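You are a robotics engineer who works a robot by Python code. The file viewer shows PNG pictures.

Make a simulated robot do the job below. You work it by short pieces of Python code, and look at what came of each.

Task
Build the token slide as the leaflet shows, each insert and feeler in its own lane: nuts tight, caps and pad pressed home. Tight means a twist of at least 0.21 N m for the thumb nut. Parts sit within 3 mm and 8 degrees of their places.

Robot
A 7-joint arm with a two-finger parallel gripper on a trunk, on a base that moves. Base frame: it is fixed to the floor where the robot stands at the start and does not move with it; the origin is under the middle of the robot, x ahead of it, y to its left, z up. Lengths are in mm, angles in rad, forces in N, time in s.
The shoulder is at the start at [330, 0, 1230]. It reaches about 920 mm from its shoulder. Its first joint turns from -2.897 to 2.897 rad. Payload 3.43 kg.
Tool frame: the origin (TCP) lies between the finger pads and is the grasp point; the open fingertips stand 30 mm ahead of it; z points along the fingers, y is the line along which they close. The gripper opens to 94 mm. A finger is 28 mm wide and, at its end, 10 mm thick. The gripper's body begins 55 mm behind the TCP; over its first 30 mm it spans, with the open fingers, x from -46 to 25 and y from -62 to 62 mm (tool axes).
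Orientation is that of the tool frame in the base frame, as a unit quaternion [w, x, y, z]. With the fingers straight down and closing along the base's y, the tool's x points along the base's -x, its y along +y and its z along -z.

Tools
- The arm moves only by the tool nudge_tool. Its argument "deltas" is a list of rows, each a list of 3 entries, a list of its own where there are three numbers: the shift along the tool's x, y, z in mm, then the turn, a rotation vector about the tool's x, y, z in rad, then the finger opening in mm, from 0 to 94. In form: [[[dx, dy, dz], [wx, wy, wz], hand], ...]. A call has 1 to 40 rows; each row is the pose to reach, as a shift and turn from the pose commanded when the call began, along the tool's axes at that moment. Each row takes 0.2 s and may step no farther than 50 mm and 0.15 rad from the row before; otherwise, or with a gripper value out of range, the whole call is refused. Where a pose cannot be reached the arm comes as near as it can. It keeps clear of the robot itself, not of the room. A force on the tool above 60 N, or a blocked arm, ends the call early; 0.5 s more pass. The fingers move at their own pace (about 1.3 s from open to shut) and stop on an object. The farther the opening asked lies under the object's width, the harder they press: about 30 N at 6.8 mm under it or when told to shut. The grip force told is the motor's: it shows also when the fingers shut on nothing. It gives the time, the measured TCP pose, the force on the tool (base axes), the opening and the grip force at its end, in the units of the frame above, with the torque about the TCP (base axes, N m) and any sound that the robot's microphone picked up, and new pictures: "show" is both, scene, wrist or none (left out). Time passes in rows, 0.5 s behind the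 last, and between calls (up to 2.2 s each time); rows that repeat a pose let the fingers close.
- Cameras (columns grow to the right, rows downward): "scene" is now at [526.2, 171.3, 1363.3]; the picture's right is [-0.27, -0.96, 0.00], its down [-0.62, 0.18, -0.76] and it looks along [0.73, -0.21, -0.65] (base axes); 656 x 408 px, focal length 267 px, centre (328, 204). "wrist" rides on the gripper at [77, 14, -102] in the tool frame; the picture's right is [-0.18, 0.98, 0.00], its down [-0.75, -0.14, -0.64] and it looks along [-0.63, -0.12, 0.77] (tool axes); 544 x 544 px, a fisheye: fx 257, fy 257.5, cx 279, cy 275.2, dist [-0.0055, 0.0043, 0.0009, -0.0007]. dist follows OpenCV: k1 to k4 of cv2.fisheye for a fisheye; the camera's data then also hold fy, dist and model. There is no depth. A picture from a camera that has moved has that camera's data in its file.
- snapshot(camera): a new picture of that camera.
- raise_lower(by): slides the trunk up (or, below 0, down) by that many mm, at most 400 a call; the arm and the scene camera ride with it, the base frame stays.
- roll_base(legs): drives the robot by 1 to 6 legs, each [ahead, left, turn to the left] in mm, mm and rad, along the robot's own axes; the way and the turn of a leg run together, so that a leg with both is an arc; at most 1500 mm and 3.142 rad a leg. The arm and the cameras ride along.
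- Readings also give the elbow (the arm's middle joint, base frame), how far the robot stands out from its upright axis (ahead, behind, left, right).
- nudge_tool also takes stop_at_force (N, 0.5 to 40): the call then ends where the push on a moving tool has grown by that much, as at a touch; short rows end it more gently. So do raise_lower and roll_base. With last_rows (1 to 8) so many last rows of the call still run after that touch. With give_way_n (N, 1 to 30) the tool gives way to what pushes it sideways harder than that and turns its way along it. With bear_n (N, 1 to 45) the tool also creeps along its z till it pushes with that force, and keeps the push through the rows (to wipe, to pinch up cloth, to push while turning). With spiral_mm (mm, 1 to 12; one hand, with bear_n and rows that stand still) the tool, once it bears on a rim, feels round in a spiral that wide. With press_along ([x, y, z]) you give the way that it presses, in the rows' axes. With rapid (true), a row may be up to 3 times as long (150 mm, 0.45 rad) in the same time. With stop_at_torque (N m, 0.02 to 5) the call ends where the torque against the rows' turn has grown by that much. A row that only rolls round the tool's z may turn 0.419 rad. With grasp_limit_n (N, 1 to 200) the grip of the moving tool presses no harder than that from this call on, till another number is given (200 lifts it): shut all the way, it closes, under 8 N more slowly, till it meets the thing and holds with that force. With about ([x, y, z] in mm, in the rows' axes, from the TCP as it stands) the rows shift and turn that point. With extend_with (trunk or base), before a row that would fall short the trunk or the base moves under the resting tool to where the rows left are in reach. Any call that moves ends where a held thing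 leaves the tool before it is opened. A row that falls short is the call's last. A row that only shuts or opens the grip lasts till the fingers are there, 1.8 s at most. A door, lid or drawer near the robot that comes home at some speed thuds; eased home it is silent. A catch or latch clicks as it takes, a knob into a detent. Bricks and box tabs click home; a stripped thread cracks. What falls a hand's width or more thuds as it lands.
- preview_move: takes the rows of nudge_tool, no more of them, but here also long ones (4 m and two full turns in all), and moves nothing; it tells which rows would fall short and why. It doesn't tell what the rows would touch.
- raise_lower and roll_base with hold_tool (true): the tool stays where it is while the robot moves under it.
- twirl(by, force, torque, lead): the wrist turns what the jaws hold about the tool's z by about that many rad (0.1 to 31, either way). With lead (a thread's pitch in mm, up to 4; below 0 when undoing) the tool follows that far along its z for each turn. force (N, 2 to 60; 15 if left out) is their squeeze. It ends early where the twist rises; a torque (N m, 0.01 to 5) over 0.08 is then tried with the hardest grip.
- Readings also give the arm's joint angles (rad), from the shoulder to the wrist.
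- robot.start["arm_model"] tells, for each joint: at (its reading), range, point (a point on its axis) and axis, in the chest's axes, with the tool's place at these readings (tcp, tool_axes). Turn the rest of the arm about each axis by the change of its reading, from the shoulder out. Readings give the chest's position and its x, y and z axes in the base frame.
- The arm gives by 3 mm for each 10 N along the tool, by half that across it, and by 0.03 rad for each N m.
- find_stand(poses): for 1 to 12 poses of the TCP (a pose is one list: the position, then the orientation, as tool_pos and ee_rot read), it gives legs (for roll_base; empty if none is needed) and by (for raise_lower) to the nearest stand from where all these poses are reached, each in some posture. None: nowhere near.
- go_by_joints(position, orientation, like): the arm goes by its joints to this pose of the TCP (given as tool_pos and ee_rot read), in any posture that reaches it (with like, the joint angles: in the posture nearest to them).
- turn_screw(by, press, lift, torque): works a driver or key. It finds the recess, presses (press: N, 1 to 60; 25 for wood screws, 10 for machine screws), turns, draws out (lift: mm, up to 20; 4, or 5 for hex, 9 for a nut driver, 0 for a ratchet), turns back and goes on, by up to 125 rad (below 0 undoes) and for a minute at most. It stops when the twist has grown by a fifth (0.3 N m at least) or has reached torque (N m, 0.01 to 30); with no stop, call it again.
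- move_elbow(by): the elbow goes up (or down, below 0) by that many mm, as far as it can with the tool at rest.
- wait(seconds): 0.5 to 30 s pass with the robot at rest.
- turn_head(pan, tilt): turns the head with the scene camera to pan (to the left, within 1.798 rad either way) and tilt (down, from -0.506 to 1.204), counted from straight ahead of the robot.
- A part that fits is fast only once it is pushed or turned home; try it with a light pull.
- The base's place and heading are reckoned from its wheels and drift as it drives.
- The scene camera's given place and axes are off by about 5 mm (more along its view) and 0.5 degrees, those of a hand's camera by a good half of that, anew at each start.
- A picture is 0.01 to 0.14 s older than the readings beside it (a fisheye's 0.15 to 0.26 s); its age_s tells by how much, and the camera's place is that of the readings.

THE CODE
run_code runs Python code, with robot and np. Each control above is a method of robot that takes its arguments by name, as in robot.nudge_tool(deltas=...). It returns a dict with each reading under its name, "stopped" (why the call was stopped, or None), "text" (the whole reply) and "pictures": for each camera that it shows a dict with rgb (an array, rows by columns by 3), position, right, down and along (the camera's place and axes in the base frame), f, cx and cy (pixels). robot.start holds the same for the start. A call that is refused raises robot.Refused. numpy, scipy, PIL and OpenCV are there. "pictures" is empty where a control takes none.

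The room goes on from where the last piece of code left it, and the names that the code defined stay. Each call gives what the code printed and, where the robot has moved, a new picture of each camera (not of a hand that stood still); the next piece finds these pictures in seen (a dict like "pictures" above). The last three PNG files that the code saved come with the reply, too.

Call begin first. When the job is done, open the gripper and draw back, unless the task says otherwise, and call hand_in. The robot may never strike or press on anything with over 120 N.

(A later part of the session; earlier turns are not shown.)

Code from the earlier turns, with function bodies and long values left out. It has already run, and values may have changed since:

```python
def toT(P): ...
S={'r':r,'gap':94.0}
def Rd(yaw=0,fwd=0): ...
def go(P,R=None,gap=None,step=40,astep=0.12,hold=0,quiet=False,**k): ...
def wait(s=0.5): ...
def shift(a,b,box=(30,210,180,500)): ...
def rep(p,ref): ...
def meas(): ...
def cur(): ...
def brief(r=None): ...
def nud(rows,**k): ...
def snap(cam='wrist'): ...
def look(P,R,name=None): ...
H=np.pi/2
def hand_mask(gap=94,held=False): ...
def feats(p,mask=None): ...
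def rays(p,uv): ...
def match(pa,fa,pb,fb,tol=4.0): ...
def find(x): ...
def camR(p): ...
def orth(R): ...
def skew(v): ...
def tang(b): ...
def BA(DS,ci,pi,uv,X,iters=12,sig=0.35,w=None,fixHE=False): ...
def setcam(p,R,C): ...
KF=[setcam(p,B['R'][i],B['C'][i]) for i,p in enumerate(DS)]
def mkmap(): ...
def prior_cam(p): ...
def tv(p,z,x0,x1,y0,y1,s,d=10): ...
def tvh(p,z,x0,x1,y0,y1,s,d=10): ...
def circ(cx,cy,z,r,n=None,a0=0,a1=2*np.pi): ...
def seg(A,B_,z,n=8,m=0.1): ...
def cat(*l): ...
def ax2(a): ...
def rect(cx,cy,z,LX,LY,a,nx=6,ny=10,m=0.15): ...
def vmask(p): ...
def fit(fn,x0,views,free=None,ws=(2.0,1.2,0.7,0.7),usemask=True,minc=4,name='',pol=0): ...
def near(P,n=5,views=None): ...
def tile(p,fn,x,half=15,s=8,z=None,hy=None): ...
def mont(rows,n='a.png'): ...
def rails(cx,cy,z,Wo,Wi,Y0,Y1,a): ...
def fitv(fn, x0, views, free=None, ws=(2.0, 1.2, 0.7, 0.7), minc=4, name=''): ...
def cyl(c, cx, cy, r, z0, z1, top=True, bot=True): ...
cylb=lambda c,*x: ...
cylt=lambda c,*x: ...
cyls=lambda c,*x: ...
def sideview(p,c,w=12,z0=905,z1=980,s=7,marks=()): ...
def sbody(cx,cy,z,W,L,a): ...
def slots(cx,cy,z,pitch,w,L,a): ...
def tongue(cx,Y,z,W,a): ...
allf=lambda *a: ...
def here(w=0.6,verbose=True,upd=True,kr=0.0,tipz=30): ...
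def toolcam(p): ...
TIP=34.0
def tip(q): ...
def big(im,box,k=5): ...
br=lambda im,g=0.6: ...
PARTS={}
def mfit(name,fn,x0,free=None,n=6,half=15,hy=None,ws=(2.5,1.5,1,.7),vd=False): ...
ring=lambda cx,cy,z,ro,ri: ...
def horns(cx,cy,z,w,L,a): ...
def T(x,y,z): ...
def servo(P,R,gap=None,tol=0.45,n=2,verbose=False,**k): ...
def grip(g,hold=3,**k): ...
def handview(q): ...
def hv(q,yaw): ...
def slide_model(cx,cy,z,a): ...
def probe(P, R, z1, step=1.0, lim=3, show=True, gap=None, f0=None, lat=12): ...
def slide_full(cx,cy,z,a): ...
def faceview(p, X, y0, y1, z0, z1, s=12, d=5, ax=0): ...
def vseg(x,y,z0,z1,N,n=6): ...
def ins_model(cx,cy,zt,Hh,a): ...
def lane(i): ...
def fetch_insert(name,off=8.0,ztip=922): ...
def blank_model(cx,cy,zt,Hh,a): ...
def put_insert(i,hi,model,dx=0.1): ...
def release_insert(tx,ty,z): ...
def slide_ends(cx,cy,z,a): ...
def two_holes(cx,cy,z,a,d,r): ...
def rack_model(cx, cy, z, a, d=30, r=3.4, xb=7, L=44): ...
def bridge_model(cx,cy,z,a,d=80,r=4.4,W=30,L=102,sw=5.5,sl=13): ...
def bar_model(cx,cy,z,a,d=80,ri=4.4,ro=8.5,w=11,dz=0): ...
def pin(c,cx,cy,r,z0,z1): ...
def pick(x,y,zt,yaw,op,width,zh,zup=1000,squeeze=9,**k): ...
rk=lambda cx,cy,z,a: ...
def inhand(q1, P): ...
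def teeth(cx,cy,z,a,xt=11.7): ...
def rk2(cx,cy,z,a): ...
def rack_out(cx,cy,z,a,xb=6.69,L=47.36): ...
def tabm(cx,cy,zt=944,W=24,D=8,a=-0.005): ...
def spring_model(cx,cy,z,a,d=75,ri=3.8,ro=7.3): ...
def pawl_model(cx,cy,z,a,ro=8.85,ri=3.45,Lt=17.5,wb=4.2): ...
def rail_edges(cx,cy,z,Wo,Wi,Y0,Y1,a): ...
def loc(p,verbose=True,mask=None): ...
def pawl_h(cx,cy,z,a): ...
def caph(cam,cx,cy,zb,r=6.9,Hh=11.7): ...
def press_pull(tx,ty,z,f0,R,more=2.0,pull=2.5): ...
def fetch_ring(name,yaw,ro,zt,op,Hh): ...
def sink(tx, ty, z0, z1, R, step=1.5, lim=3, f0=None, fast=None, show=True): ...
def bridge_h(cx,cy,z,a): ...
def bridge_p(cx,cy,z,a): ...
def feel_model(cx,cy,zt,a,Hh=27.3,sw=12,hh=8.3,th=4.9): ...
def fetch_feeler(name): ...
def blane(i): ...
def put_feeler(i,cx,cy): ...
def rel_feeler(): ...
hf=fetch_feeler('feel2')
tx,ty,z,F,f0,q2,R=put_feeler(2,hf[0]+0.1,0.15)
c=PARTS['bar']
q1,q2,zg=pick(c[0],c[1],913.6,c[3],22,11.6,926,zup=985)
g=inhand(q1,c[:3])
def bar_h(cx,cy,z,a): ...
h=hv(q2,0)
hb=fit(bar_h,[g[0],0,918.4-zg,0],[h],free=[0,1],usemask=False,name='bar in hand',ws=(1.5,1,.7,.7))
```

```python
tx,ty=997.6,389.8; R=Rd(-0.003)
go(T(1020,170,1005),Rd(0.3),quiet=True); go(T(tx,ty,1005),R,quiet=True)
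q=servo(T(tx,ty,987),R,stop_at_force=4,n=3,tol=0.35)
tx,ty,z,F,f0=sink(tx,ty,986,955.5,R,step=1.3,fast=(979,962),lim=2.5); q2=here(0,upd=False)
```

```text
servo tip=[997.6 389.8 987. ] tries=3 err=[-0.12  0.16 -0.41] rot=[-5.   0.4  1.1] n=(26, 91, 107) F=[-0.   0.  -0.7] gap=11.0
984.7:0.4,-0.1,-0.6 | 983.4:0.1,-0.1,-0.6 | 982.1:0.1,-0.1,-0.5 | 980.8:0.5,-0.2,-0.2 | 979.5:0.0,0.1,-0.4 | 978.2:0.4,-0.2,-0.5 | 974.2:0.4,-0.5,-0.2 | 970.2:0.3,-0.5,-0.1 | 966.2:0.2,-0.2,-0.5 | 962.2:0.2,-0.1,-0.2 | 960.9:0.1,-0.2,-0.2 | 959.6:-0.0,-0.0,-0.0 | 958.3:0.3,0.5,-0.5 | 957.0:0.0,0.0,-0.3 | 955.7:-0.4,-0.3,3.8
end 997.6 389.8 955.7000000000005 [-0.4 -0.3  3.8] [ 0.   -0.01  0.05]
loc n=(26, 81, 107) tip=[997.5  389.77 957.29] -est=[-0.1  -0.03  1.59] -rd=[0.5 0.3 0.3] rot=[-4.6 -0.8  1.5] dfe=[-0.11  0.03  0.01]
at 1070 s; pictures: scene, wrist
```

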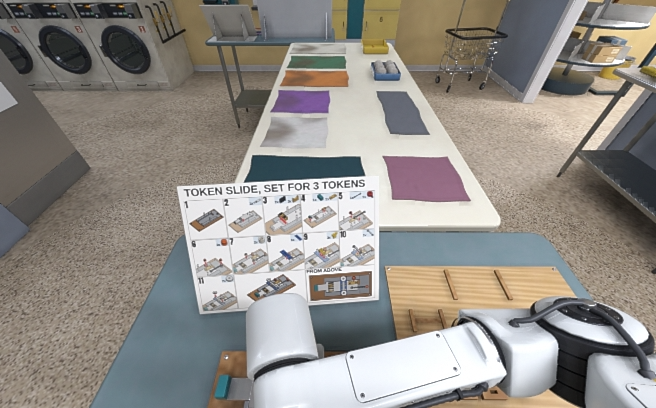

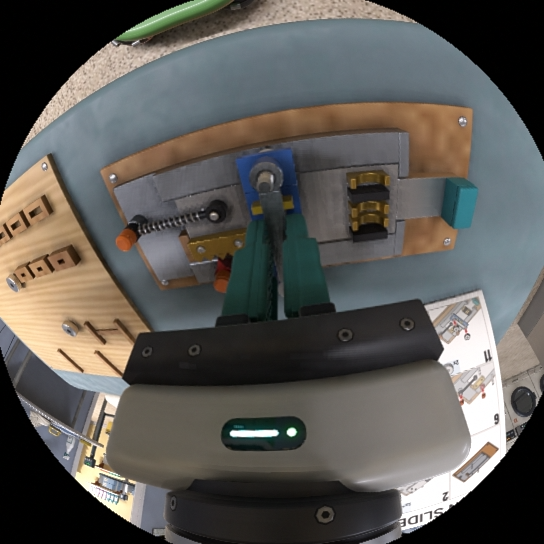

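```python
go(T(tx,ty,957.5),R,quiet=True); grip(19,3); go(T(tx,ty,1005),R,step=15,quiet=True,stop_at_force=6)
V=[]
for P,a in [(T(1070,380,1005),0),(T(1010,450,1005),H),(T(1000,390,1005),H),(T(985,470,1005),H)]:
    go(P,Rd(a),50,quiet=True); V.append(here(verbose=False))
cb=PARTS['bar']; xb=fit(bar_model,[998,389.9,962,0,*cb[4:]],V,free=[0,1,2,3],name='bar placed',ws=(1.5,1,.7,.7))
s1=fit(circ,[1038.05,389.8,975,3.8],V,name='far stud top',ws=(1,.7,.7)); s2=fit(circ,[958.05,390.05,975,3.8],V,name='near stud top',ws=(1,.7,.7))
n1=PARTS['nut1']; n2=PARTS['nut2']
mont([[br(tile(V[3],bar_model,xb,54,5,hy=25),.8)]+[br(sideview(KF[i],c,22,885,940,8),.7) for i,c in((6,n1),(26,n2),(7,n2))]])
```

```text
t=1072.1 est=[997.6 389.8 991.5] rd=[998.7 390.  991.4] yaw=-0.001 F=[0.2 0.2 0.6] T=[-0.01 -0.   -0.02] gap=19.0 g=0.0 | mean force: [0.19, 0.0, 0.07]
bar placed [998.416 389.546 961.482  -0.001  80.008   4.842   8.667  11.624   0.316] n 231 med 0.2
far stud top [1038.842  389.611  971.321    4.111] n 77 med 0.12
near stud top [957.598 389.887 974.687   2.99 ] n 87 med 0.11
at 1083 s; pictures: scene, wrist, a.png
```

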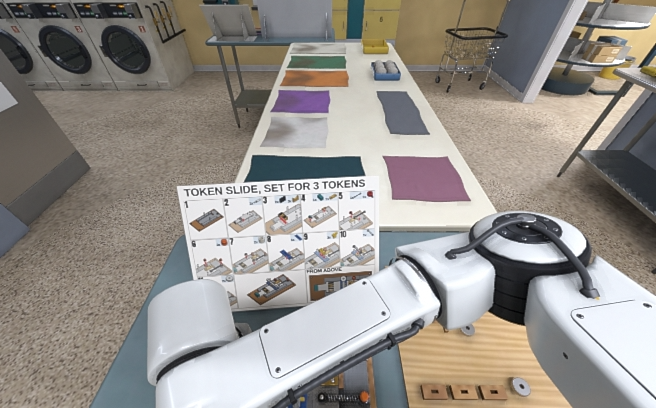

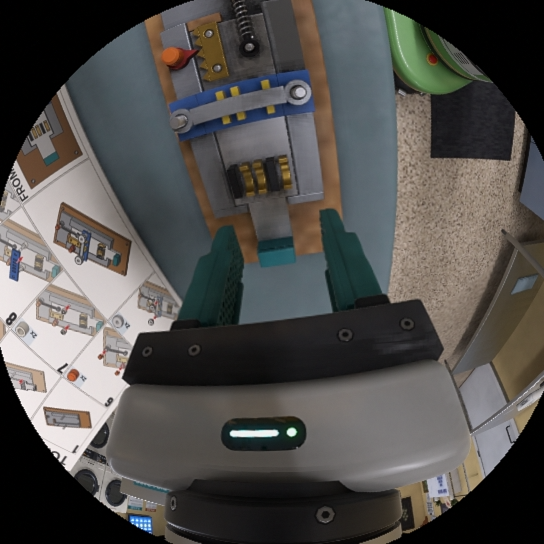

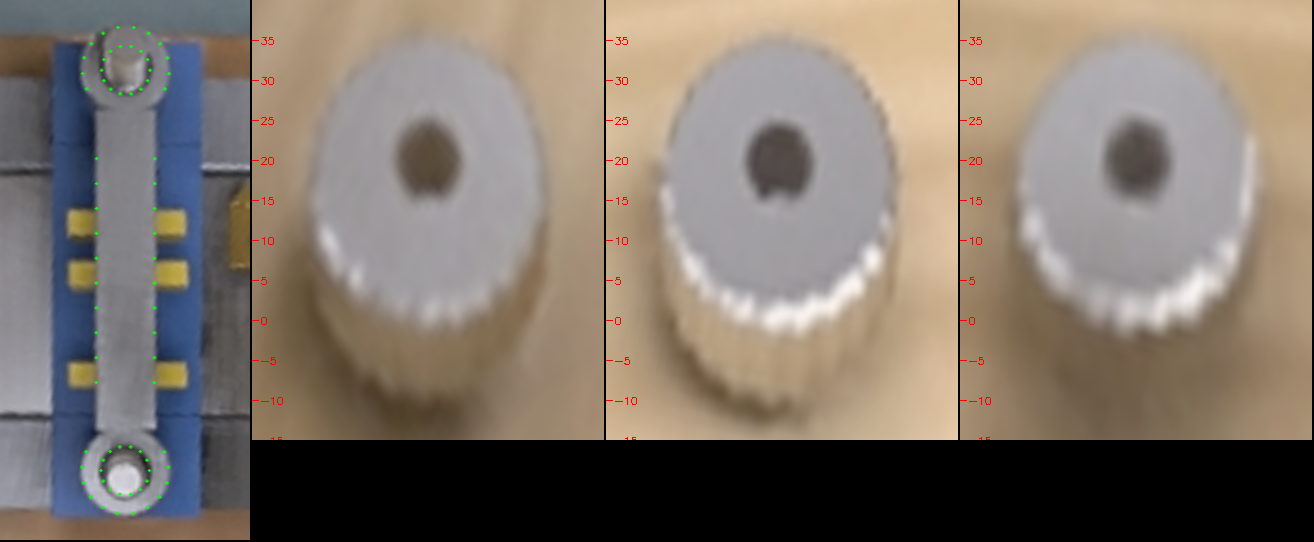

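```python
def fetch_nut(name,yaw):
    c=PARTS[name]; R=Rd(yaw)
    go(T(1040,150,1005),R,40,quiet=True); go(T(c[0],c[1],980),R,quiet=True)
    servo(T(c[0],c[1],927),R,40,n=1)
    q=servo(T(c[0],c[1],910.3),R,stop_at_force=4,n=4,tol=0.3)
    grip(33,0); r=grip(20,4); q1=here(0,False,False); zg=(tip(q)[2]+tip(q1)[2])/2
    r=go(T(c[0],c[1],935),R,step=6,stop_at_force=8,quiet=True); assert not r['stopped']
    go(T(c[0],c[1],985),R,quiet=True); q2=here()
    g=inhand(q1,c[:3]); print('from grasp',g,'zg',zg)
    def m(cx,cy,z): return cat(circ(cx,cy,z,4.1,14),circ(cx,cy,z-10,14.7,10,np.pi-0.8,np.pi+0.6),circ(cx,cy,z,14.6,8,-0.9,0.3))
    h=hv(q2,0); x=fit(m,[g[0],0,c[2]-zg],[h],free=[0,1],usemask=False,name='in hand',ws=(1.5,1,.7))
    mont([[br(tile(h,m,x,26,9,hy=26),.8)]])
    return x,g,zg
x,g,zg=fetch_nut('nut2',0)
```

```text
servo tip=[1110.6   34.2  927. ] tries=1 err=[0.36 0.65 0.38] rot=[-5.9 -1.2 -2.5] n=(103, 14, 14) F=[-0.4  0.2  0.2] gap=40.0
servo tip=[1110.6   34.2  910.3] tries=4 err=[ 0.2   0.68 -0.11] rot=[ 3.4  0.1 -2.8] n=(63, 14, 14) F=[ 0.1  0.1 -0.2] gap=40.0
t=1096.7 est=[1110.6   34.2  944.3] rd=[1110.4   34.4  943.6] yaw=0.003 F=[-0.   1.  -0.4] T=[ 0.    0.   -0.01] gap=33.1 g=0.0 | mean force: [0.1, -0.02, -0.08]
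t=1098.3 est=[1110.6   34.2  944.3] rd=[1110.    34.5  943.6] yaw=0.003 F=[-0.9 -1.5  0.5] T=[0.   0.03 0.04] gap=28.4 g=24.8 | mean force: [0.01, 0.03, -0.34]
loc n=(141, 30, 30) tip=[1110.48   33.94  985.05] -est=[-0.14 -0.28  0.05] -rd=[-0.4 -0.6  0.5] rot=[-0.1  2.1  1.7] dfe=[-0.04 -0.07 -0.02]
from grasp [ 0.374 -0.613  9.455] zg 910.3121317141038
in hand [-0.043 -0.294  9.578] n 32 med 0.18
at 1101 s; pictures: scene, wrist, a.png
```

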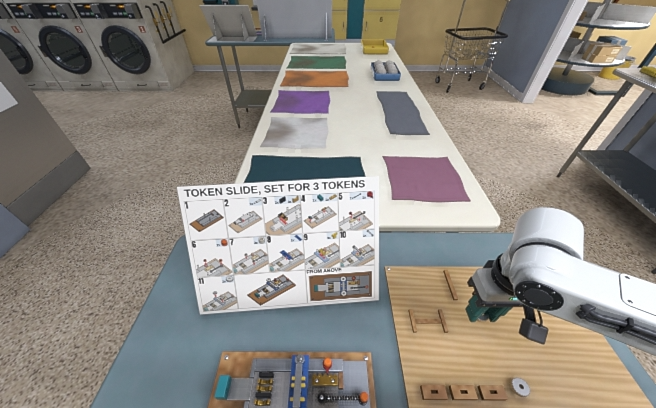

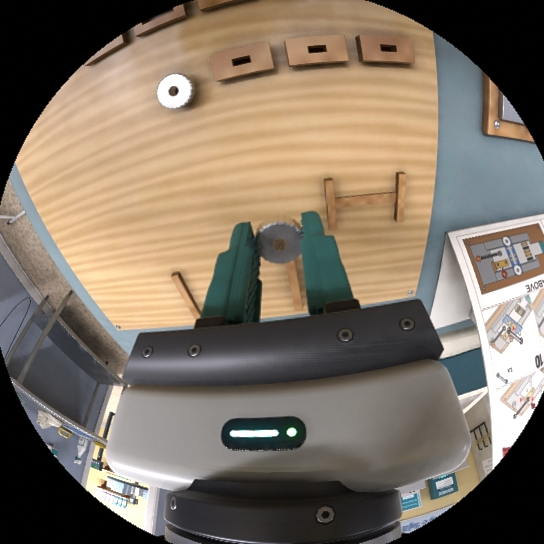

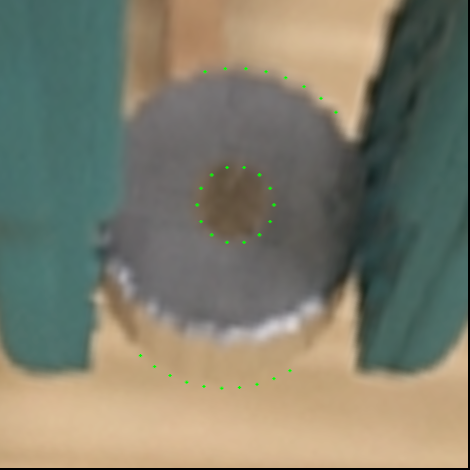

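```python
R=Rd(np.pi); tx,ty=1038.15,389.7
go(T(1050,160,1005),Rd(1.5),quiet=True); go(T(tx,ty,1005),R,quiet=True)
q=servo(T(tx,ty,984),R,stop_at_force=4,n=4,tol=0.3); print(S['r']['joint angles'])
tx,ty,z,F,f0=sink(tx,ty,983.5,966,R,step=1.0,lim=3); q2=here(0,upd=False)
```

```text
servo tip=[1038.2  389.7  984. ] tries=4 err=[-0.59 -0.87  0.45] rot=[-0.6  0.4 -4.7] n=(24, 91, 98) F=[-0.3 -0.2 -0.1] gap=28.4
[0.302, 1.47, -2.012, 2.126, 1.225, -1.262, -1.232]
982.5:-0.4,0.2,0.4 | 981.5:-0.1,-0.1,0.4 | 980.5:0.2,0.3,0.3 | 979.5:0.7,0.3,0.4 | 978.5:0.8,-0.2,0.5 | 977.5:0.6,0.2,0.7 | 976.5:0.6,0.2,0.3 | 975.5:-0.1,-0.2,-0.0 | 974.5:0.1,-0.1,0.4 | 973.5:-0.3,0.5,-0.5 | 972.5:1.0,-0.3,2.6 | 971.5:0.5,-0.6,5.8
end 1038.31 389.7 971.5 [ 0.5 -0.6  5.8] [-0.05  0.02  0.01]
loc n=(18, 86, 98) tip=[1038.74  389.46  973.4 ] -est=[ 0.43 -0.24  1.9 ] -rd=[-0.7  0.4  0.8] rot=[-0.2 -0.1 -4.9] dfe=[ 0.05  0.03 -0.03]
at 1127 s; pictures: scene, wrist
```

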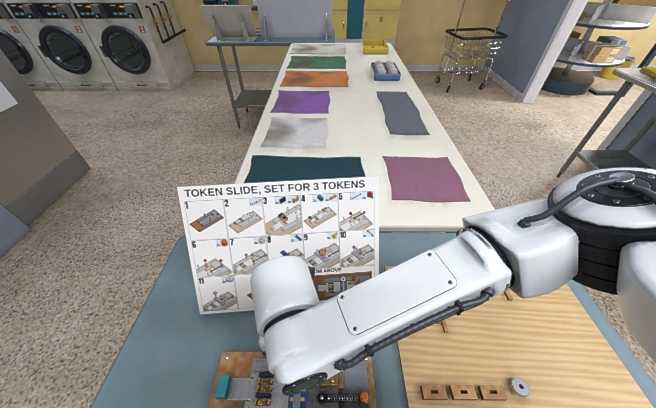

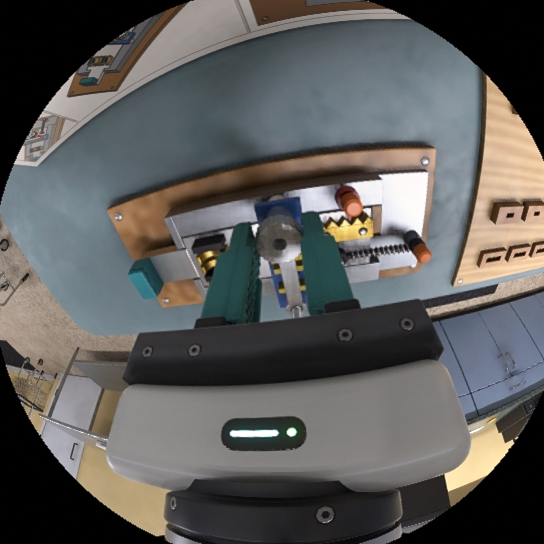

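```python
def turn(yaw0,yaw1,z0,z1,tq=0.1,astep=0.14):
    r=go(T(tx,ty,z1),Rd(yaw1),astep=astep,hold=4,quiet=True,stop_at_torque=tq)
    F=toT(r.get('mean force',r['contact_force']))-f0
    print(f"yaw {yaw1:.2f} z={z1:.2f} rd={(meas()[0]-[0,0,TIP]).round(1)} F={F.round(1)} T={toT(r['ft_torque']).round(2)} gap={r['finger_gap']}",r['stopped'],*[l for l in r['text'].split('\n') if 'heard' in l])
    return r,F
yaw=np.pi; z=971.9
for i in range(4):
    r,F=turn(yaw,yaw-1.05,z,z-0.21); yaw-=1.05; z-=0.21
    if r['stopped']: break
q2=here(0,upd=False)
```

```text
yaw 2.09 z=971.69 rd=[1039.1  388.5  972.4] F=[-1.1 -0.2  3.1] T=[ 0.01 -0.05  0.04] gap=28.4 None
yaw 1.04 z=971.48 rd=[1037.6  388.1  972. ] F=[-2.  -0.5  5.9] T=[-0.07 -0.04  0.05] gap=28.4 None
yaw -0.01 z=971.27 rd=[1038.7  391.1  972.4] F=[-2.6  0.4  3.6] T=[-0.02  0.04  0.02] gap=28.2 None
yaw -1.06 z=971.06 rd=[1039.1  391.4  972.2] F=[-2.5  3.2  6. ] T=[0.03 0.07 0.  ] gap=28.2 None
loc n=(101, 65, 73) tip=[1037.7   390.11  972.36] -est=[-0.61  0.41  1.3 ] -rd=[-1.2 -1.5  0.2] rot=[ 6.2  5.9 -7.1] dfe=[-0.11 -0.04  0.24]
at 1137 s; pictures: scene, wrist
```

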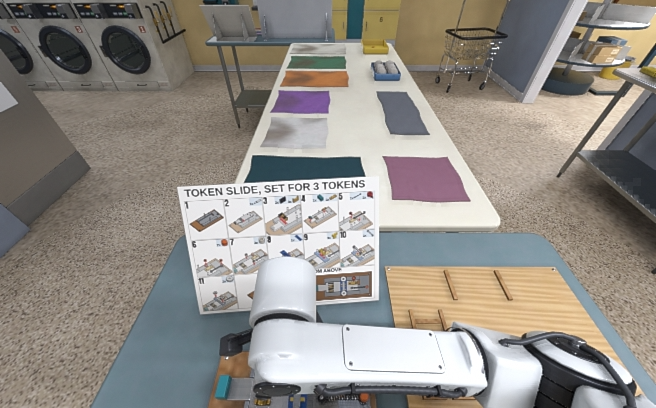

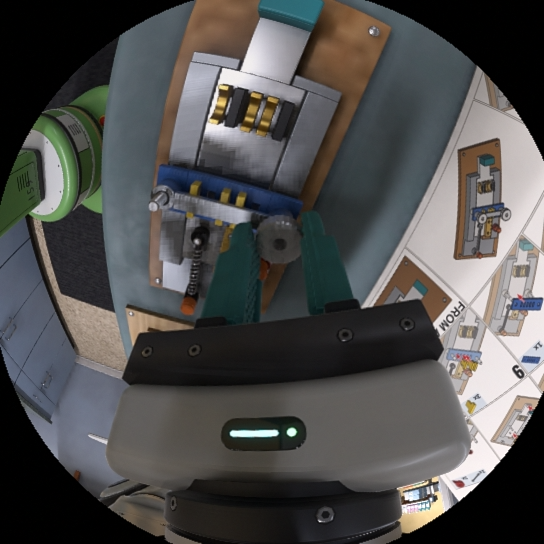

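```python
for zz in(972.5,973.3,974.0):
    go(T(tx-0.3,ty+0.3,zz),Rd(yaw),quiet=True,hold=4); F=toT(S['r']['mean force'])-f0; print(zz,F.round(1))
    if F[2]<-2: break
go(T(tx-0.3,ty+0.3,972.2),Rd(yaw),quiet=True); grip(38,3)
go(T(1038.05,389.85,972.2),Rd(H),quiet=True,stop_at_force=5)
q=servo(T(1038.05,389.85,972.2),Rd(H),n=3,tol=0.35)
def nutz(views,c,z0):
    return fit(lambda cx,cy,z: cat(circ(cx,cy,z,4.1,14),circ(cx,cy,z,14.4,28)),[c[0],c[1],z0],views,free=[2],usemask=False,name='nut top',ws=(1.5,1,.7))
nutz([q],[1038.05,389.8],981.8)
r=robot.twirl(by=12,force=15,torque=0.07,lead=1.25); S['r']=r; S['est']=meas(); S['gap']=r['finger_gap']; print(r['text'])
```

```text
972.5 [-1.9  3.6  0.8]
973.3 [-2.   0.9 -2.6]
t=1141.2 est=[1038.   390.  1006.2] rd=[1039.9  389.6 1006.4] yaw=-1.064 F=[-0.4 -0.3 -0.2] T=[-0.03  0.   -0.01] gap=38.4 g=0.1 | mean force: [-0.72, 0.36, -0.04]
servo tip=[1038.   389.8  972.2] tries=3 err=[0.25 0.42 0.45] rot=[ 3.1 -4.3  5. ] n=(161, 79, 87) F=[ 0.1 -0.2  0.1] gap=38.4
nut top [1038.05   389.8    980.856] n 40 med 0.14
time_s: 1194.1
tool_pos: [1093.3, 161.6, 1005.2]
ee_rot: [-0.003, 0.577, 0.816, 0.009]
contact_force: [-0.2, -0.2, -0.8]
mean force: [2.21, 2.11, -0.9]
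ft_torque: [0.0, 0.0, -0.02]
finger_gap: 45.2
grasp_force: 0.1
joint angles: [0.36, 0.579, -1.408, 2.065, 0.648, -2.046, 2.386]
elbow: [875.3, -82.2, 1091.6]
trunk travel left (down, up): [-591.0, 19.0]
robot x, y, heading: [351.1, 66.4, -0.208]
stands out: [757.0, 429.0, 342.0, 320.0]
chest position: [698.5, -3.7, 1392.1]
chest axes: [[0.9781, -0.2074, -0.0152], [0.2075, 0.9782, -0.0001], [0.0149, -0.0031, 0.9999]]
head pan, tilt: [0.0, 0.75]
fingers rolled: 12.008
strokes: 5
at 1194 s; pictures: scene, wrist
```

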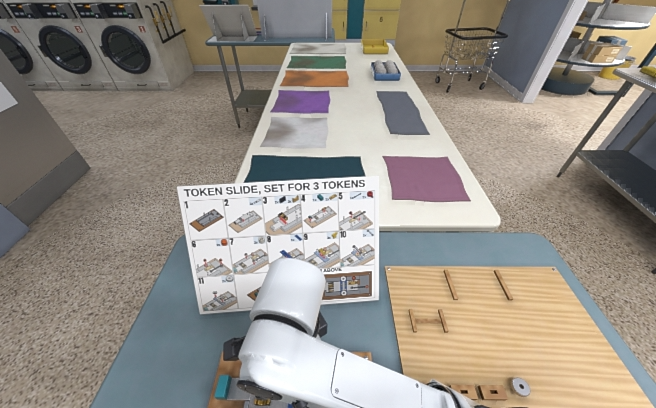

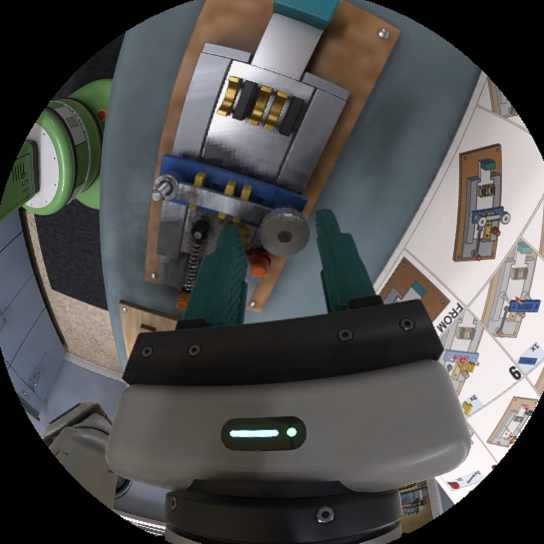

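```python
q=here()
p,Rc=cur(); go(p+[0,0,30],Rc,step=10,stop_at_force=5)
S['r']=robot.move_elbow(by=250); S['est']=meas(); brief(); print(S['r']['joint angles'],toT(S['r']['elbow']).round())
V=[q]
for P,a in [(T(1038,400,1005),0),(T(1038,400,1005),H),(T(1038,460,1000),H)]:
    go(P,Rd(a),quiet=True); V.append(here(verbose=False)); print(S['r']['joint angles'],toT(S['r']['elbow']).round())
nm=lambda cx,cy,z: cat(circ(cx,cy,z,4.1,14),circ(cx,cy,z,14.4,28))
x=fit(nm,[1038.05,389.8,979],V,name='nut top')
mont([[br(tile(v,nm,x,22,7),.8) for v in V]])
```

```text
loc n=(101, 71, 79) tip=[1036.19  385.69  972.3 ] -est=[0.16 0.12 1.09] -rd=[0.2 0.1 1.1] rot=[ 0.3  0.5 -0.2] dfe=[-0.03  0.02  0.1 ]
t=1197.1 est=[1036.1  385.  1036.3] rd=[1035.9  386.8 1036.5] yaw=-1.022 F=[-0.   0.5  0.5] T=[0.   0.   0.04] gap=45.2 g=0.0
t=1199.2 est=[1035.7  386.8 1036.2] rd=[1035.7  386.8 1036.2] yaw=-1.021 F=[ 0.2 -1.   0.8] T=[ 0.04  0.03 -0.04] gap=45.2 g=0.1
[0.314, 1.536, -2.002, 2.171, 1.264, -1.229, 2.943] [1027.   59. 1365.]
[0.237, 1.604, -2.053, 2.135, 1.309, -1.154, 1.95] [1033.   85. 1394.]
[0.173, 1.71, -2.149, 2.131, 1.353, -1.014, 0.408] [1034.  105. 1435.]
[0.031, 1.695, -2.114, 2.002, 1.433, -1.033, 0.407] [1033.  161. 1421.]
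nut top [1038.153  389.672  977.106] n 78 med 0.17
at 1207 s; pictures: scene, wrist, a.png
```

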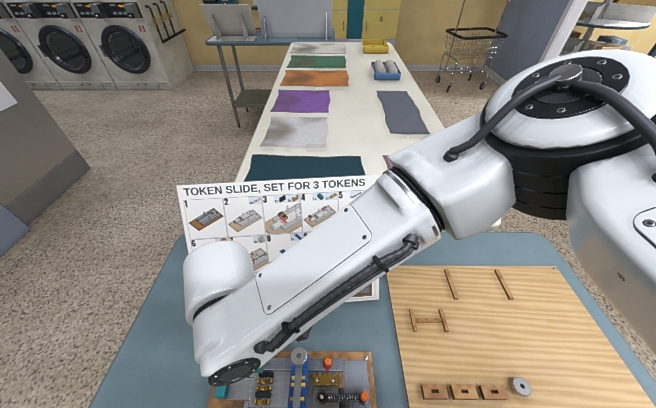

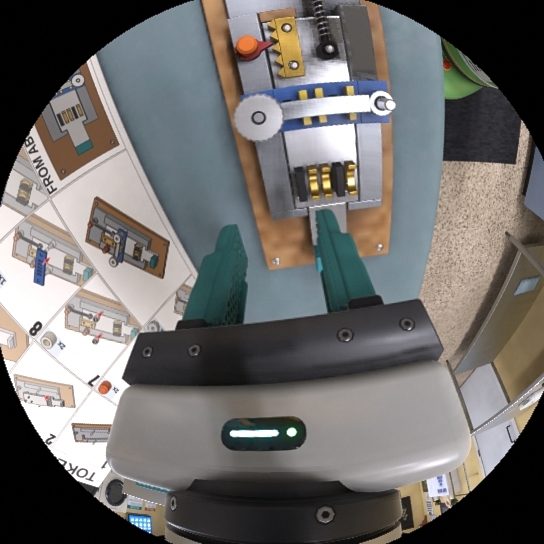

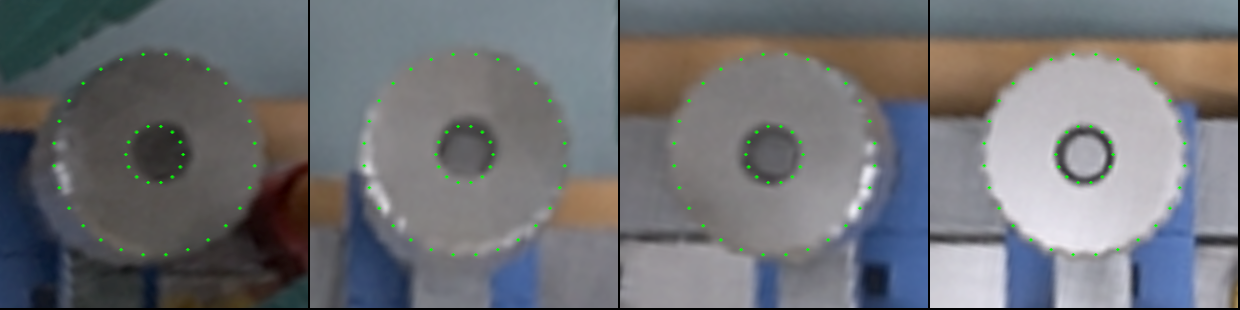

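```python
def status(r,lab=''):
    F=toT(r.get('mean force',r['contact_force']))
    print(f"{lab} yaw={np.arctan2(-meas()[1][1,0],-meas()[1][0,0]):.3f} rd={(meas()[0]-[0,0,TIP]).round(1)} F={F.round(1)} T={toT(r['ft_torque']).round(3)} gap={r['finger_gap']} g={r['grasp_force']} elbow z={r['elbow'][2]:.0f} q6={r['joint angles'][5]}",r['stopped'],*[l for l in r['text'].split('\n') if 'heard' in l])
def stroke(c,z,y0=3.0,y1=0.0,lim=10,tq=0.08,astep=0.1,n=2):
    # open hand is round the nut; wind back, centre, grip, turn clockwise
    Rc=cur()[1]; ya=np.arctan2(-Rc[1,0],-Rc[0,0]); ya=ya+2*np.pi if ya<-1.6 else ya
    if abs(ya-y0)>2.5: go(T(c[0],c[1],z),Rd((ya+y0)/2),quiet=True,astep=0.14,stop_at_force=6)
    q=servo(T(c[0],c[1],z),Rd(y0),n=n,tol=0.45,astep=0.14,stop_at_force=6)
    r=nud([[[0,0,0],[0,0,0],0.]]*7,grasp_limit_n=lim); status(r,'grip')
    r=go(T(c[0],c[1],z-1.25*(y0-y1)/6.283),Rd(y1),astep=astep,hold=2,quiet=True,stop_at_torque=tq); status(r,'turn')
    return r
cF=(1038.1,389.8)
go(T(*cF,1000),Rd(3.0),40,quiet=True); servo(T(*cF,985),Rd(3.0),n=1)
r=stroke(cF,968.3)
```

```text
servo tip=[1038.1  389.8  985. ] tries=1 err=[-0.18 -0.14 -0.68] rot=[-1.4 -1.8  1.4] n=(42, 97, 102) F=[0.4 0.2 0.3] gap=40.3
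servo tip=[1038.1  389.8  968.3] tries=0 err=[-0.43 -0.07 -0.54] rot=[ 0.1 -1.3  1.3] n=(32, 90, 97) F=[ 0.1 -0.3  0.3] gap=40.3
grip yaw=3.001 rd=[1038.4  391.2  968.7] F=[-0.1 -1.   1.1] T=[-0.031 -0.047  0.   ] gap=28.8 g=7.9 elbow z=1428 q6=-0.906 None
turn yaw=-0.001 rd=[1038.8  390.9  968.2] F=[0.7 0.3 2.6] T=[-0.06  -0.054  0.02 ] gap=28.8 g=7.8 elbow z=1326 q6=-1.265 None
at 1223 s; pictures: scene, wrist
```

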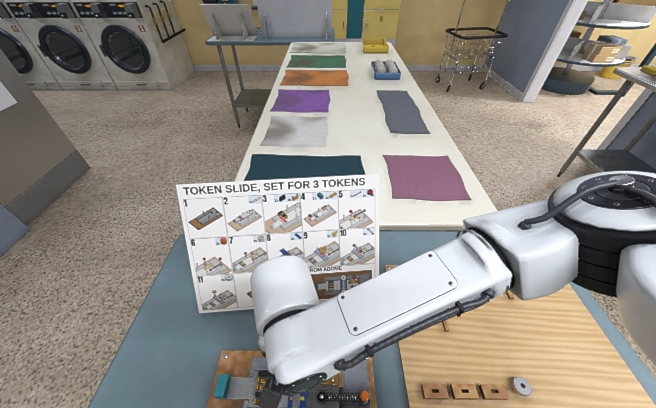

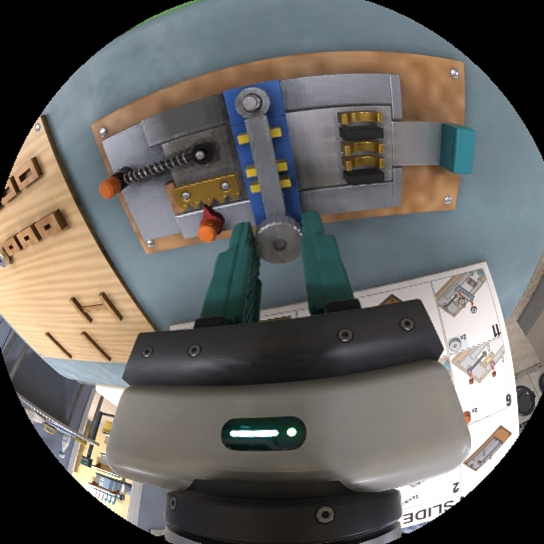

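```python
def run_down(c,z,nmax=4):
    for i in range(nmax):
        grip(40,2)
        if S['r']['elbow'][2]<1230:
            e=S['est']; S['r']=robot.move_elbow(by=130); S['est']=e; status(S['r'],'elbow')
        r=stroke(c,z)
        if r['stopped']: return r
        z=max(967.5,z-0.6)
    return r
r=run_down(cF,967.8,3)
```

```text
t=1224.5 est=[1038.1  389.8 1001.7] rd=[1037.8  390.2 1000.3] yaw=-0.001 F=[ 0.4 -0.  -0.3] T=[ 0.   -0.01  0.05] gap=39.9 g=0.2 | mean force: [0.44, 0.19, 0.72]
servo tip=[1038.1  389.8  967.8] tries=1 err=[-0.19 -0.41 -0.21] rot=[-2.9 -3.2  0.2] n=(31, 79, 93) F=[ 0.2  0.1 -0.2] gap=39.9
grip yaw=2.999 rd=[1038.5  387.6  967. ] F=[ 0.1 -0.1  1.1] T=[-0.033  0.013  0.01 ] gap=28.8 g=8.2 elbow z=1422 q6=-0.932 None
turn yaw=-0.001 rd=[1038.6  390.3  967.4] F=[1.4 1.  3. ] T=[ 0.012 -0.059  0.03 ] gap=29.1 g=8.6 elbow z=1309 q6=-1.326 None
t=1242.4 est=[1038.1  389.8 1001.2] rd=[1038.   388.5  999.8] yaw=-0.003 F=[ 0.9  0.2 -0.5] T=[-0.03  0.03 -0.01] gap=39.9 g=0.1 | mean force: [0.64, 0.38, 1.08]
servo tip=[1038.1  389.8  967.5] tries=1 err=[ 0.35 -0.35  0.02] rot=[-0.8  1.  -1.4] n=(30, 83, 92) F=[-0.4 -0.2 -0.1] gap=39.9
grip yaw=2.999 rd=[1038.6  390.   967.7] F=[-1.5  0.   0.8] T=[0.017 0.065 0.01 ] gap=28.3 g=8.5 elbow z=1410 q6=-0.974 None
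t=1259.2 est=[1038.3  389.7 1001.2] rd=[1038.3  389.7 1001.2] yaw=0.596 F=[-0.4  1.9 -0.2] T=[ 0.    0.03 -0.01] gap=28.3 g=8.5 STOP:stopped in row 25: the torque grew by the amount asked; the commanded pose is now the measured one | stopped in row 25: the torque grew by the amount asked; the commanded pose is now the measured one
turn yaw=0.596 rd=[1038.3  389.7  967.2] F=[-0.4  1.9 -0.2] T=[ 0.004  0.031 -0.01 ] gap=28.3 g=8.5 elbow z=1336 q6=-1.234 stopped in row 25: the torque grew by the amount asked; the commanded pose is now the measured one
at 1259 s; pictures: scene, wrist
```

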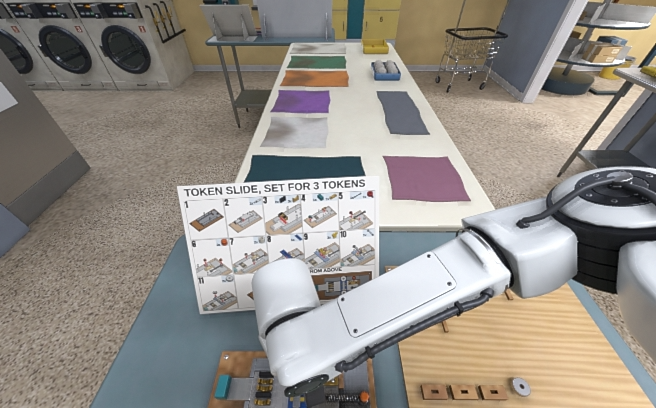

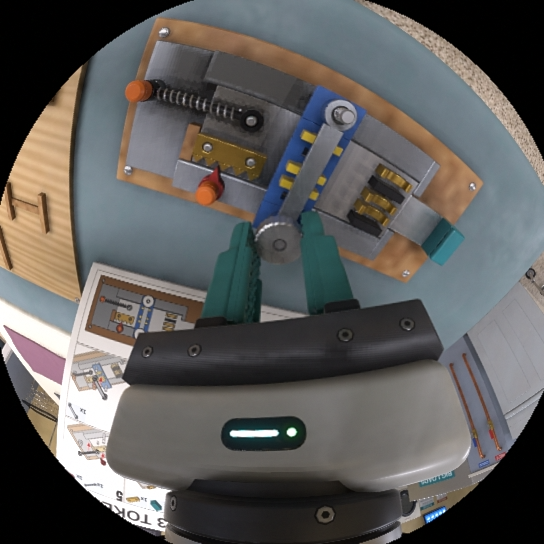

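```python
def tz(n=3):
    v=[S['r']['ft_torque'][2]]
    for i in range(n-1): v.append(wait(0.5)['ft_torque'][2])
    return float(np.mean(v))
def tighten(goal=0.30,step=0.025,nmax=30):
    r=nud([[[0,0,0],[0,0,0],0.]]*6,grasp_limit_n=200); status(r,'grip'); tot=0
    for i in range(nmax):
        r=nud([[[0,0,0],[0,0,step/2],0.],[[0,0,0],[0,0,step],0.]]+[[[0,0,0],[0,0,step],0.]]*2); tot+=step
        t=tz(2 if r['ft_torque'][2]<0.15 else 4)
        print(f"+{tot:.3f} Tz={t:.3f} F={toT(S['r']['mean force']).round(1)} gap={r['finger_gap']} g={r['grasp_force']}",r['stopped'] or '',*[l for l in r['text'].split('\n') if 'heard' in l])
        if t>=goal or r['stopped'] or 'heard' in r['text']: break
        if t>goal*0.6: step=min(step,0.015)
    return t
t=tighten(nmax=16)
```

```text
grip yaw=0.596 rd=[1038.3  389.7  967.2] F=[-0.2  1.3  0. ] T=[-0.068 -0.015 -0.08 ] gap=27.8 g=28.0 elbow z=1336 q6=-1.234 None
+0.025 Tz=0.035 F=[0.9 6.3 0. ] gap=27.8 g=28.5 
+0.050 Tz=0.065 F=[1.  5.4 0.2] gap=27.8 g=28.2 
+0.075 Tz=0.050 F=[ 1.4  4.4 -0.2] gap=27.8 g=28.6 
+0.100 Tz=0.065 F=[1.3 5.  0.1] gap=27.8 g=28.2 
+0.125 Tz=0.080 F=[1.5 6.  0. ] gap=27.8 g=29.0 
+0.150 Tz=-0.005 F=[ 1.4  6.  -0.3] gap=27.8 g=28.4 
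+0.175 Tz=0.040 F=[ 1.4  6.2 -0.3] gap=27.8 g=28.8 
+0.200 Tz=0.085 F=[ 1.8  5.4 -0.2] gap=27.8 g=28.6 
+0.225 Tz=0.065 F=[ 2.1  5.3 -0.1] gap=27.8 g=28.3 
+0.250 Tz=0.055 F=[1.7 5.3 0.4] gap=27.8 g=28.3 
+0.275 Tz=0.080 F=[ 1.7  5.  -0.2] gap=27.8 g=28.3 
+0.300 Tz=0.050 F=[ 1.7  4.7 -0.3] gap=27.8 g=28.4 
+0.325 Tz=0.085 F=[ 1.3  4.9 -0.1] gap=27.8 g=28.3 
+0.350 Tz=-0.025 F=[1.8 6.1 0. ] gap=27.8 g=28.4 
+0.375 Tz=0.080 F=[1.7 5.4 0. ] gap=27.8 g=28.8 
+0.400 Tz=0.075 F=[1.8 5.  0.3] gap=27.8 g=28.9
at 1283 s; pictures: scene, wrist
```

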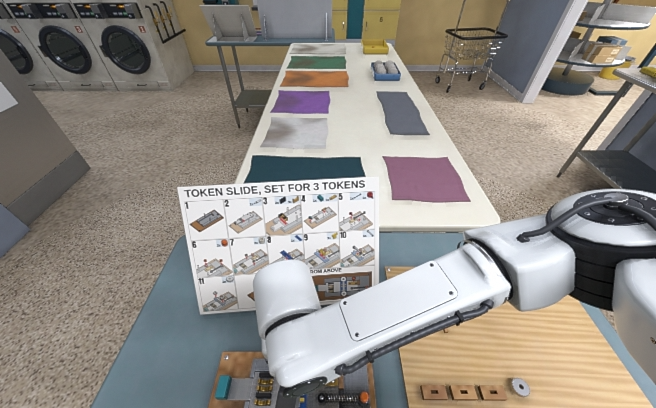

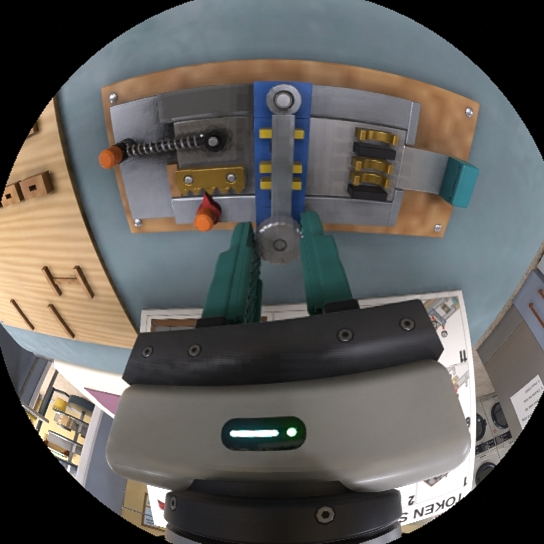

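```python
def run_down(c,z,nmax=4,**k):
    for i in range(nmax):
        grip(40,2)
        if S['r']['elbow'][2]<1230:
            e=S['est']; S['r']=robot.move_elbow(by=130); S['est']=e; status(S['r'],'elbow')
        r=stroke(c,z,**k)
        if r['stopped']: return r
        z=max(967.5,z-0.6)
    return r
r=run_down(cF,967.5,2,lim=15,tq=0.15,astep=0.08)
```

```text
t=1285.0 est=[1038.3  389.7 1001.2] rd=[1038.7  389.6 1001.4] yaw=0.199 F=[-0.9  0.6 -0.9] T=[0.04 0.05 0.03] gap=39.9 g=0.0 | mean force: [0.51, 1.13, -0.5]
servo tip=[1038.1  389.8  967.5] tries=2 err=[-0.39 -0.53 -0.39] rot=[-0.1 -4.7  5.7] n=(25, 80, 95) F=[ 0.1  0.  -0.3] gap=39.9
grip yaw=3.005 rd=[1037.6  389.7  967.5] F=[ 0.2 -0.4  1.4] T=[-0.084 -0.038 -0.04 ] gap=28.7 g=13.8 elbow z=1418 q6=-0.955 None
t=1299.5 est=[1038.   389.7 1001.2] rd=[1038.   389.7 1001.2] yaw=2.350 F=[1.6 3.4 0.2] T=[-0.03 -0.04 -0.12] gap=27.9 g=15.0 STOP:stopped in row 9: the torque grew by the amount asked; the commanded pose is now the measured one | stopped in row 9: the torque grew by the amount asked; the commanded pose is now the measured one
turn yaw=2.350 rd=[1038.   389.7  967.2] F=[1.6 3.4 0.2] T=[-0.033 -0.038 -0.12 ] gap=27.9 g=15.0 elbow z=1395 q6=-1.035 stopped in row 9: the torque grew by the amount asked; the commanded pose is now the measured one
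at 1299 s; pictures: scene, wrist
```

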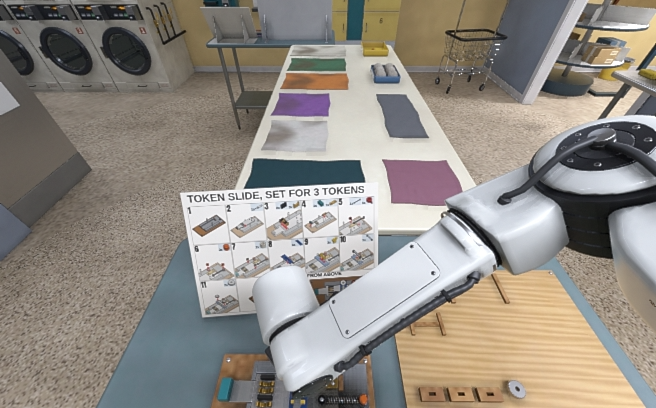

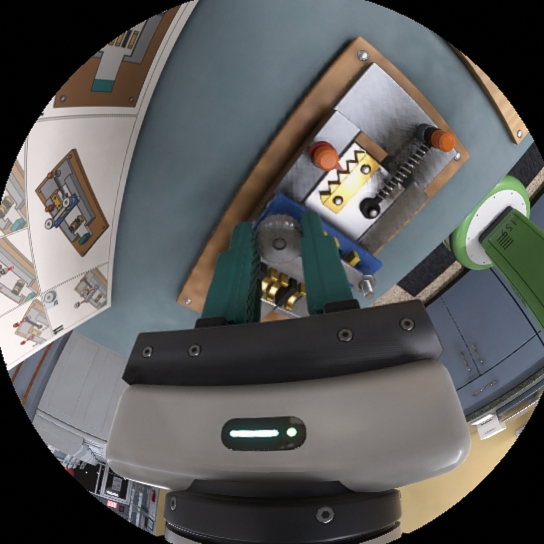

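```python
t=tighten(nmax=14)
```

```text
grip yaw=2.356 rd=[1038.1  389.8  967.2] F=[ 0.7  1.  -0.1] T=[-0.024  0.015 -0.02 ] gap=27.9 g=29.0 elbow z=1395 q6=-1.035 None
+0.025 Tz=0.120 F=[ 1.   1.3 -0.5] gap=27.9 g=28.8 
+0.050 Tz=0.085 F=[0.6 0.6 0.4] gap=27.9 g=28.7 
+0.075 Tz=0.090 F=[1.1 2.7 0.2] gap=27.9 g=28.8 
+0.100 Tz=0.100 F=[1.3 2.3 0.2] gap=27.9 g=29.7 
+0.125 Tz=0.080 F=[ 1.7  3.  -0.1] gap=27.9 g=29.1 
+0.150 Tz=0.075 F=[1.7 3.3 0.2] gap=27.9 g=28.8 
+0.175 Tz=0.080 F=[1.6 3.1 0.1] gap=27.9 g=29.1 
+0.200 Tz=0.095 F=[ 0.8  0.1 -0. ] gap=27.9 g=29.1 
+0.225 Tz=0.105 F=[-0.1  0.7  0.3] gap=27.9 g=29.1 
+0.250 Tz=0.097 F=[ 1.1  0.1 -0. ] gap=27.9 g=28.5 
+0.275 Tz=0.078 F=[0.2 0.2 0.3] gap=27.9 g=29.0 
+0.300 Tz=0.115 F=[1.5 2.4 0.1] gap=27.9 g=29.0 
+0.325 Tz=0.120 F=[ 1.2  2.5 -0.1] gap=27.9 g=28.9 
+0.350 Tz=0.125 F=[1.  2.4 0.5] gap=27.9 g=29.0
at 1326 s; pictures: scene, wrist
```

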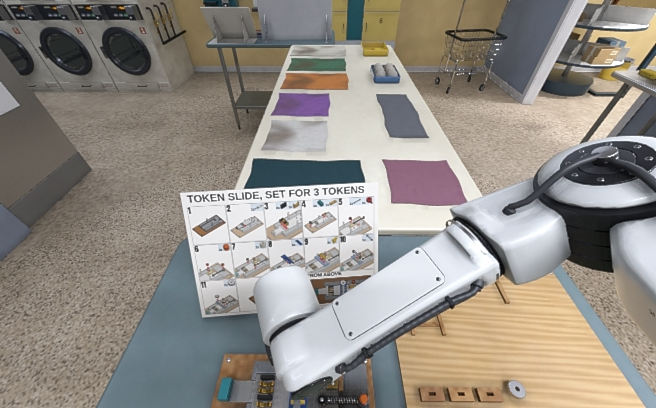

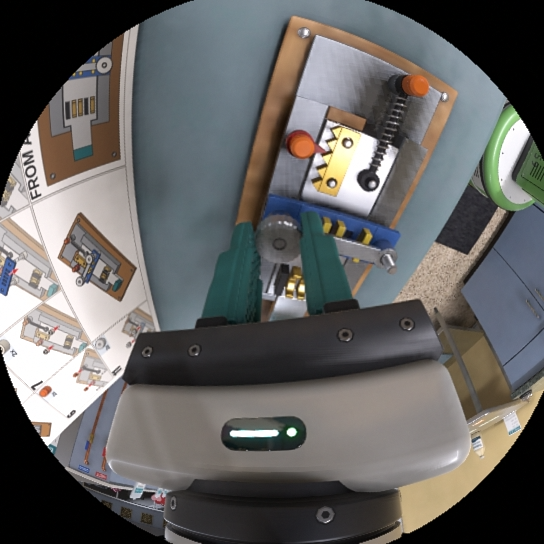

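```python
def tighten(goal=0.30,step=0.07,nmax=30,regrip=True):
    if regrip: r=nud([[[0,0,0],[0,0,0],0.]]*6,grasp_limit_n=200); status(r,'grip')
    tot=0; out=[]
    for i in range(nmax):
        if np.arctan2(-cur()[1][1,0],-cur()[1][0,0])<-0.1 and cur()[1][0,0]<0: out.append('end of stroke'); break
        r=nud([[[0,0,0],[0,0,step*k/3],0.] for k in(1,2,3,3,3)]); tot+=step
        t=tz(2 if r['ft_torque'][2]<0.17 else 4); F=toT(S['r']['mean force'])
        out.append(f"+{tot:.2f}:{t:.3f}({np.hypot(*F[:2]):.0f}N)"+(r['stopped'] or '')+''.join(l for l in r['text'].split('\n') if 'heard' in l))
        if t>=goal or r['stopped'] or 'heard' in r['text']: break
        if t>0.2: step=min(step,0.03)
    print(' | '.join(out)); status(S['r']); return t
t=tighten(nmax=22,regrip=False)
```

```text
+0.07:0.135(1N) | +0.14:0.100(0N) | +0.21:0.125(1N) | +0.28:0.113(0N) | +0.35:0.110(1N) | +0.42:0.115(3N) | +0.49:0.120(1N) | +0.56:0.110(0N) | +0.63:0.140(3N) | +0.70:0.150(3N) | +0.77:0.125(1N) | +0.84:0.152(1N) | +0.91:0.095(1N) | +0.98:0.142(3N) | +1.05:0.170(3N) | +1.12:0.173(1N) | +1.19:0.198(1N) | +1.26:0.170(1N) | +1.33:0.173(1N) | +1.40:0.170(1N) | +1.47:0.210(1N) | +1.50:0.165(1N)
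 yaw=0.514 rd=[1037.8  388.7  967.6] F=[0.5 1.1 0.8] T=[0.122 0.005 0.1  ] gap=28.0 g=29.9 elbow z=1313 q6=-1.312 None
at 1384 s; pictures: scene, wrist
```

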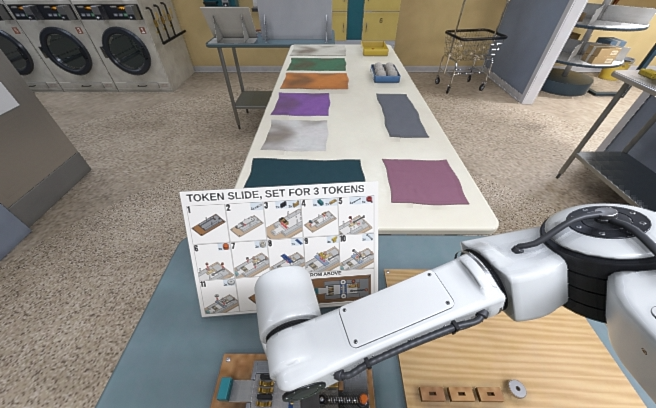

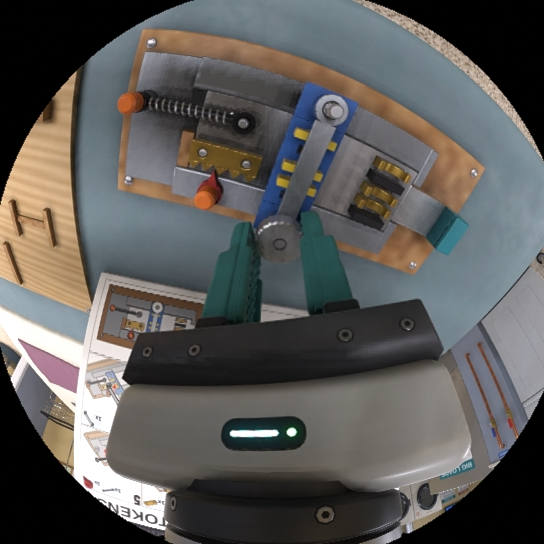

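```python
def rewind(c,z,y0=3.0):
    grip(40,2)
    if S['r']['elbow'][2]<1230:
        e=S['est']; S['r']=robot.move_elbow(by=130); S['est']=e; status(S['r'],'elbow')
    go(T(*c,z),Rd(1.6),quiet=True,astep=0.14,stop_at_force=6)
    return servo(T(*c,z),Rd(y0),n=2,tol=0.45,astep=0.14,stop_at_force=6)
def tighten(goal=0.29,step=0.15,nmax=20,regrip=True):
    if regrip: r=nud([[[0,0,0],[0,0,0],0.]]*7,grasp_limit_n=200); status(r,'grip')
    tot=0; out=[]; ts=[]
    for i in range(nmax):
        if np.arctan2(-cur()[1][1,0],-cur()[1][0,0])<0.0 and cur()[1][0,0]<0: out.append('end of stroke'); break
        r=nud([[[0,0,0],[0,0,step*k/4],0.] for k in(1,2,3,4,4,4)]); tot+=step
        t=tz(3); F=toT(S['r']['mean force']); ts.append(t)
        out.append(f"+{tot:.2f}:{t:.3f}({np.hypot(*F[:2]):.0f}N)"+(r['stopped'] or '')+''.join(l for l in r['text'].split('\n') if 'heard' in l))
        if np.mean(ts[-2:])>=goal or t>goal+0.04 or r['stopped'] or 'heard' in r['text']: break
    print(' | '.join(out)); status(S['r']); return ts
rewind(cF,967.3); ts=tighten()
```

```text
t=1388.5 est=[1038.   389.7 1001.2] rd=[1039.3  389.5 1001.9] yaw=0.510 F=[-0.  -0.3  0.1] T=[-0.01  0.05  0.02] gap=39.8 g=0.1 | mean force: [0.58, 0.98, -0.22]
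servo tip=[1038.1  389.8  967.3] tries=1 err=[0.25 0.14 0.72] rot=[ 3.3 -1.2  8.7] n=(27, 75, 95) F=[ 0.4  0.2 -0. ] gap=39.8
grip yaw=3.003 rd=[1039.7  390.2  966.6] F=[-0.   0.3  1.1] T=[ 0.063 -0.007  0.02 ] gap=28.5 g=30.4 elbow z=1410 q6=-0.969 None
+0.15:0.113(1N) | +0.30:0.027(1N) | +0.45:0.203(1N) | +0.60:0.163(3N) | +0.75:0.080(0N) | +0.90:-0.027(3N) | +1.05:0.157(2N) | +1.20:0.160(0N) | +1.35:0.083(1N) | +1.50:0.040(1N) | +1.65:0.257(1N) | +1.80:0.173(1N) | +1.95:0.087(2N) | +2.10:0.047(1N) | +2.25:0.307(1N) | +2.40:0.187(3N) | +2.55:0.057(3N) | +2.70:0.233(3N) | +2.85:0.277(3N) | +3.00:0.167(1N)
 yaw=0.007 rd=[1038.7  388.6  966.4] F=[ 0.6 -0.   2.7] T=[-0.164 -0.045  0.09 ] gap=28.3 g=29.6 elbow z=1283 q6=-1.415 None
at 1450 s; pictures: scene, wrist
```

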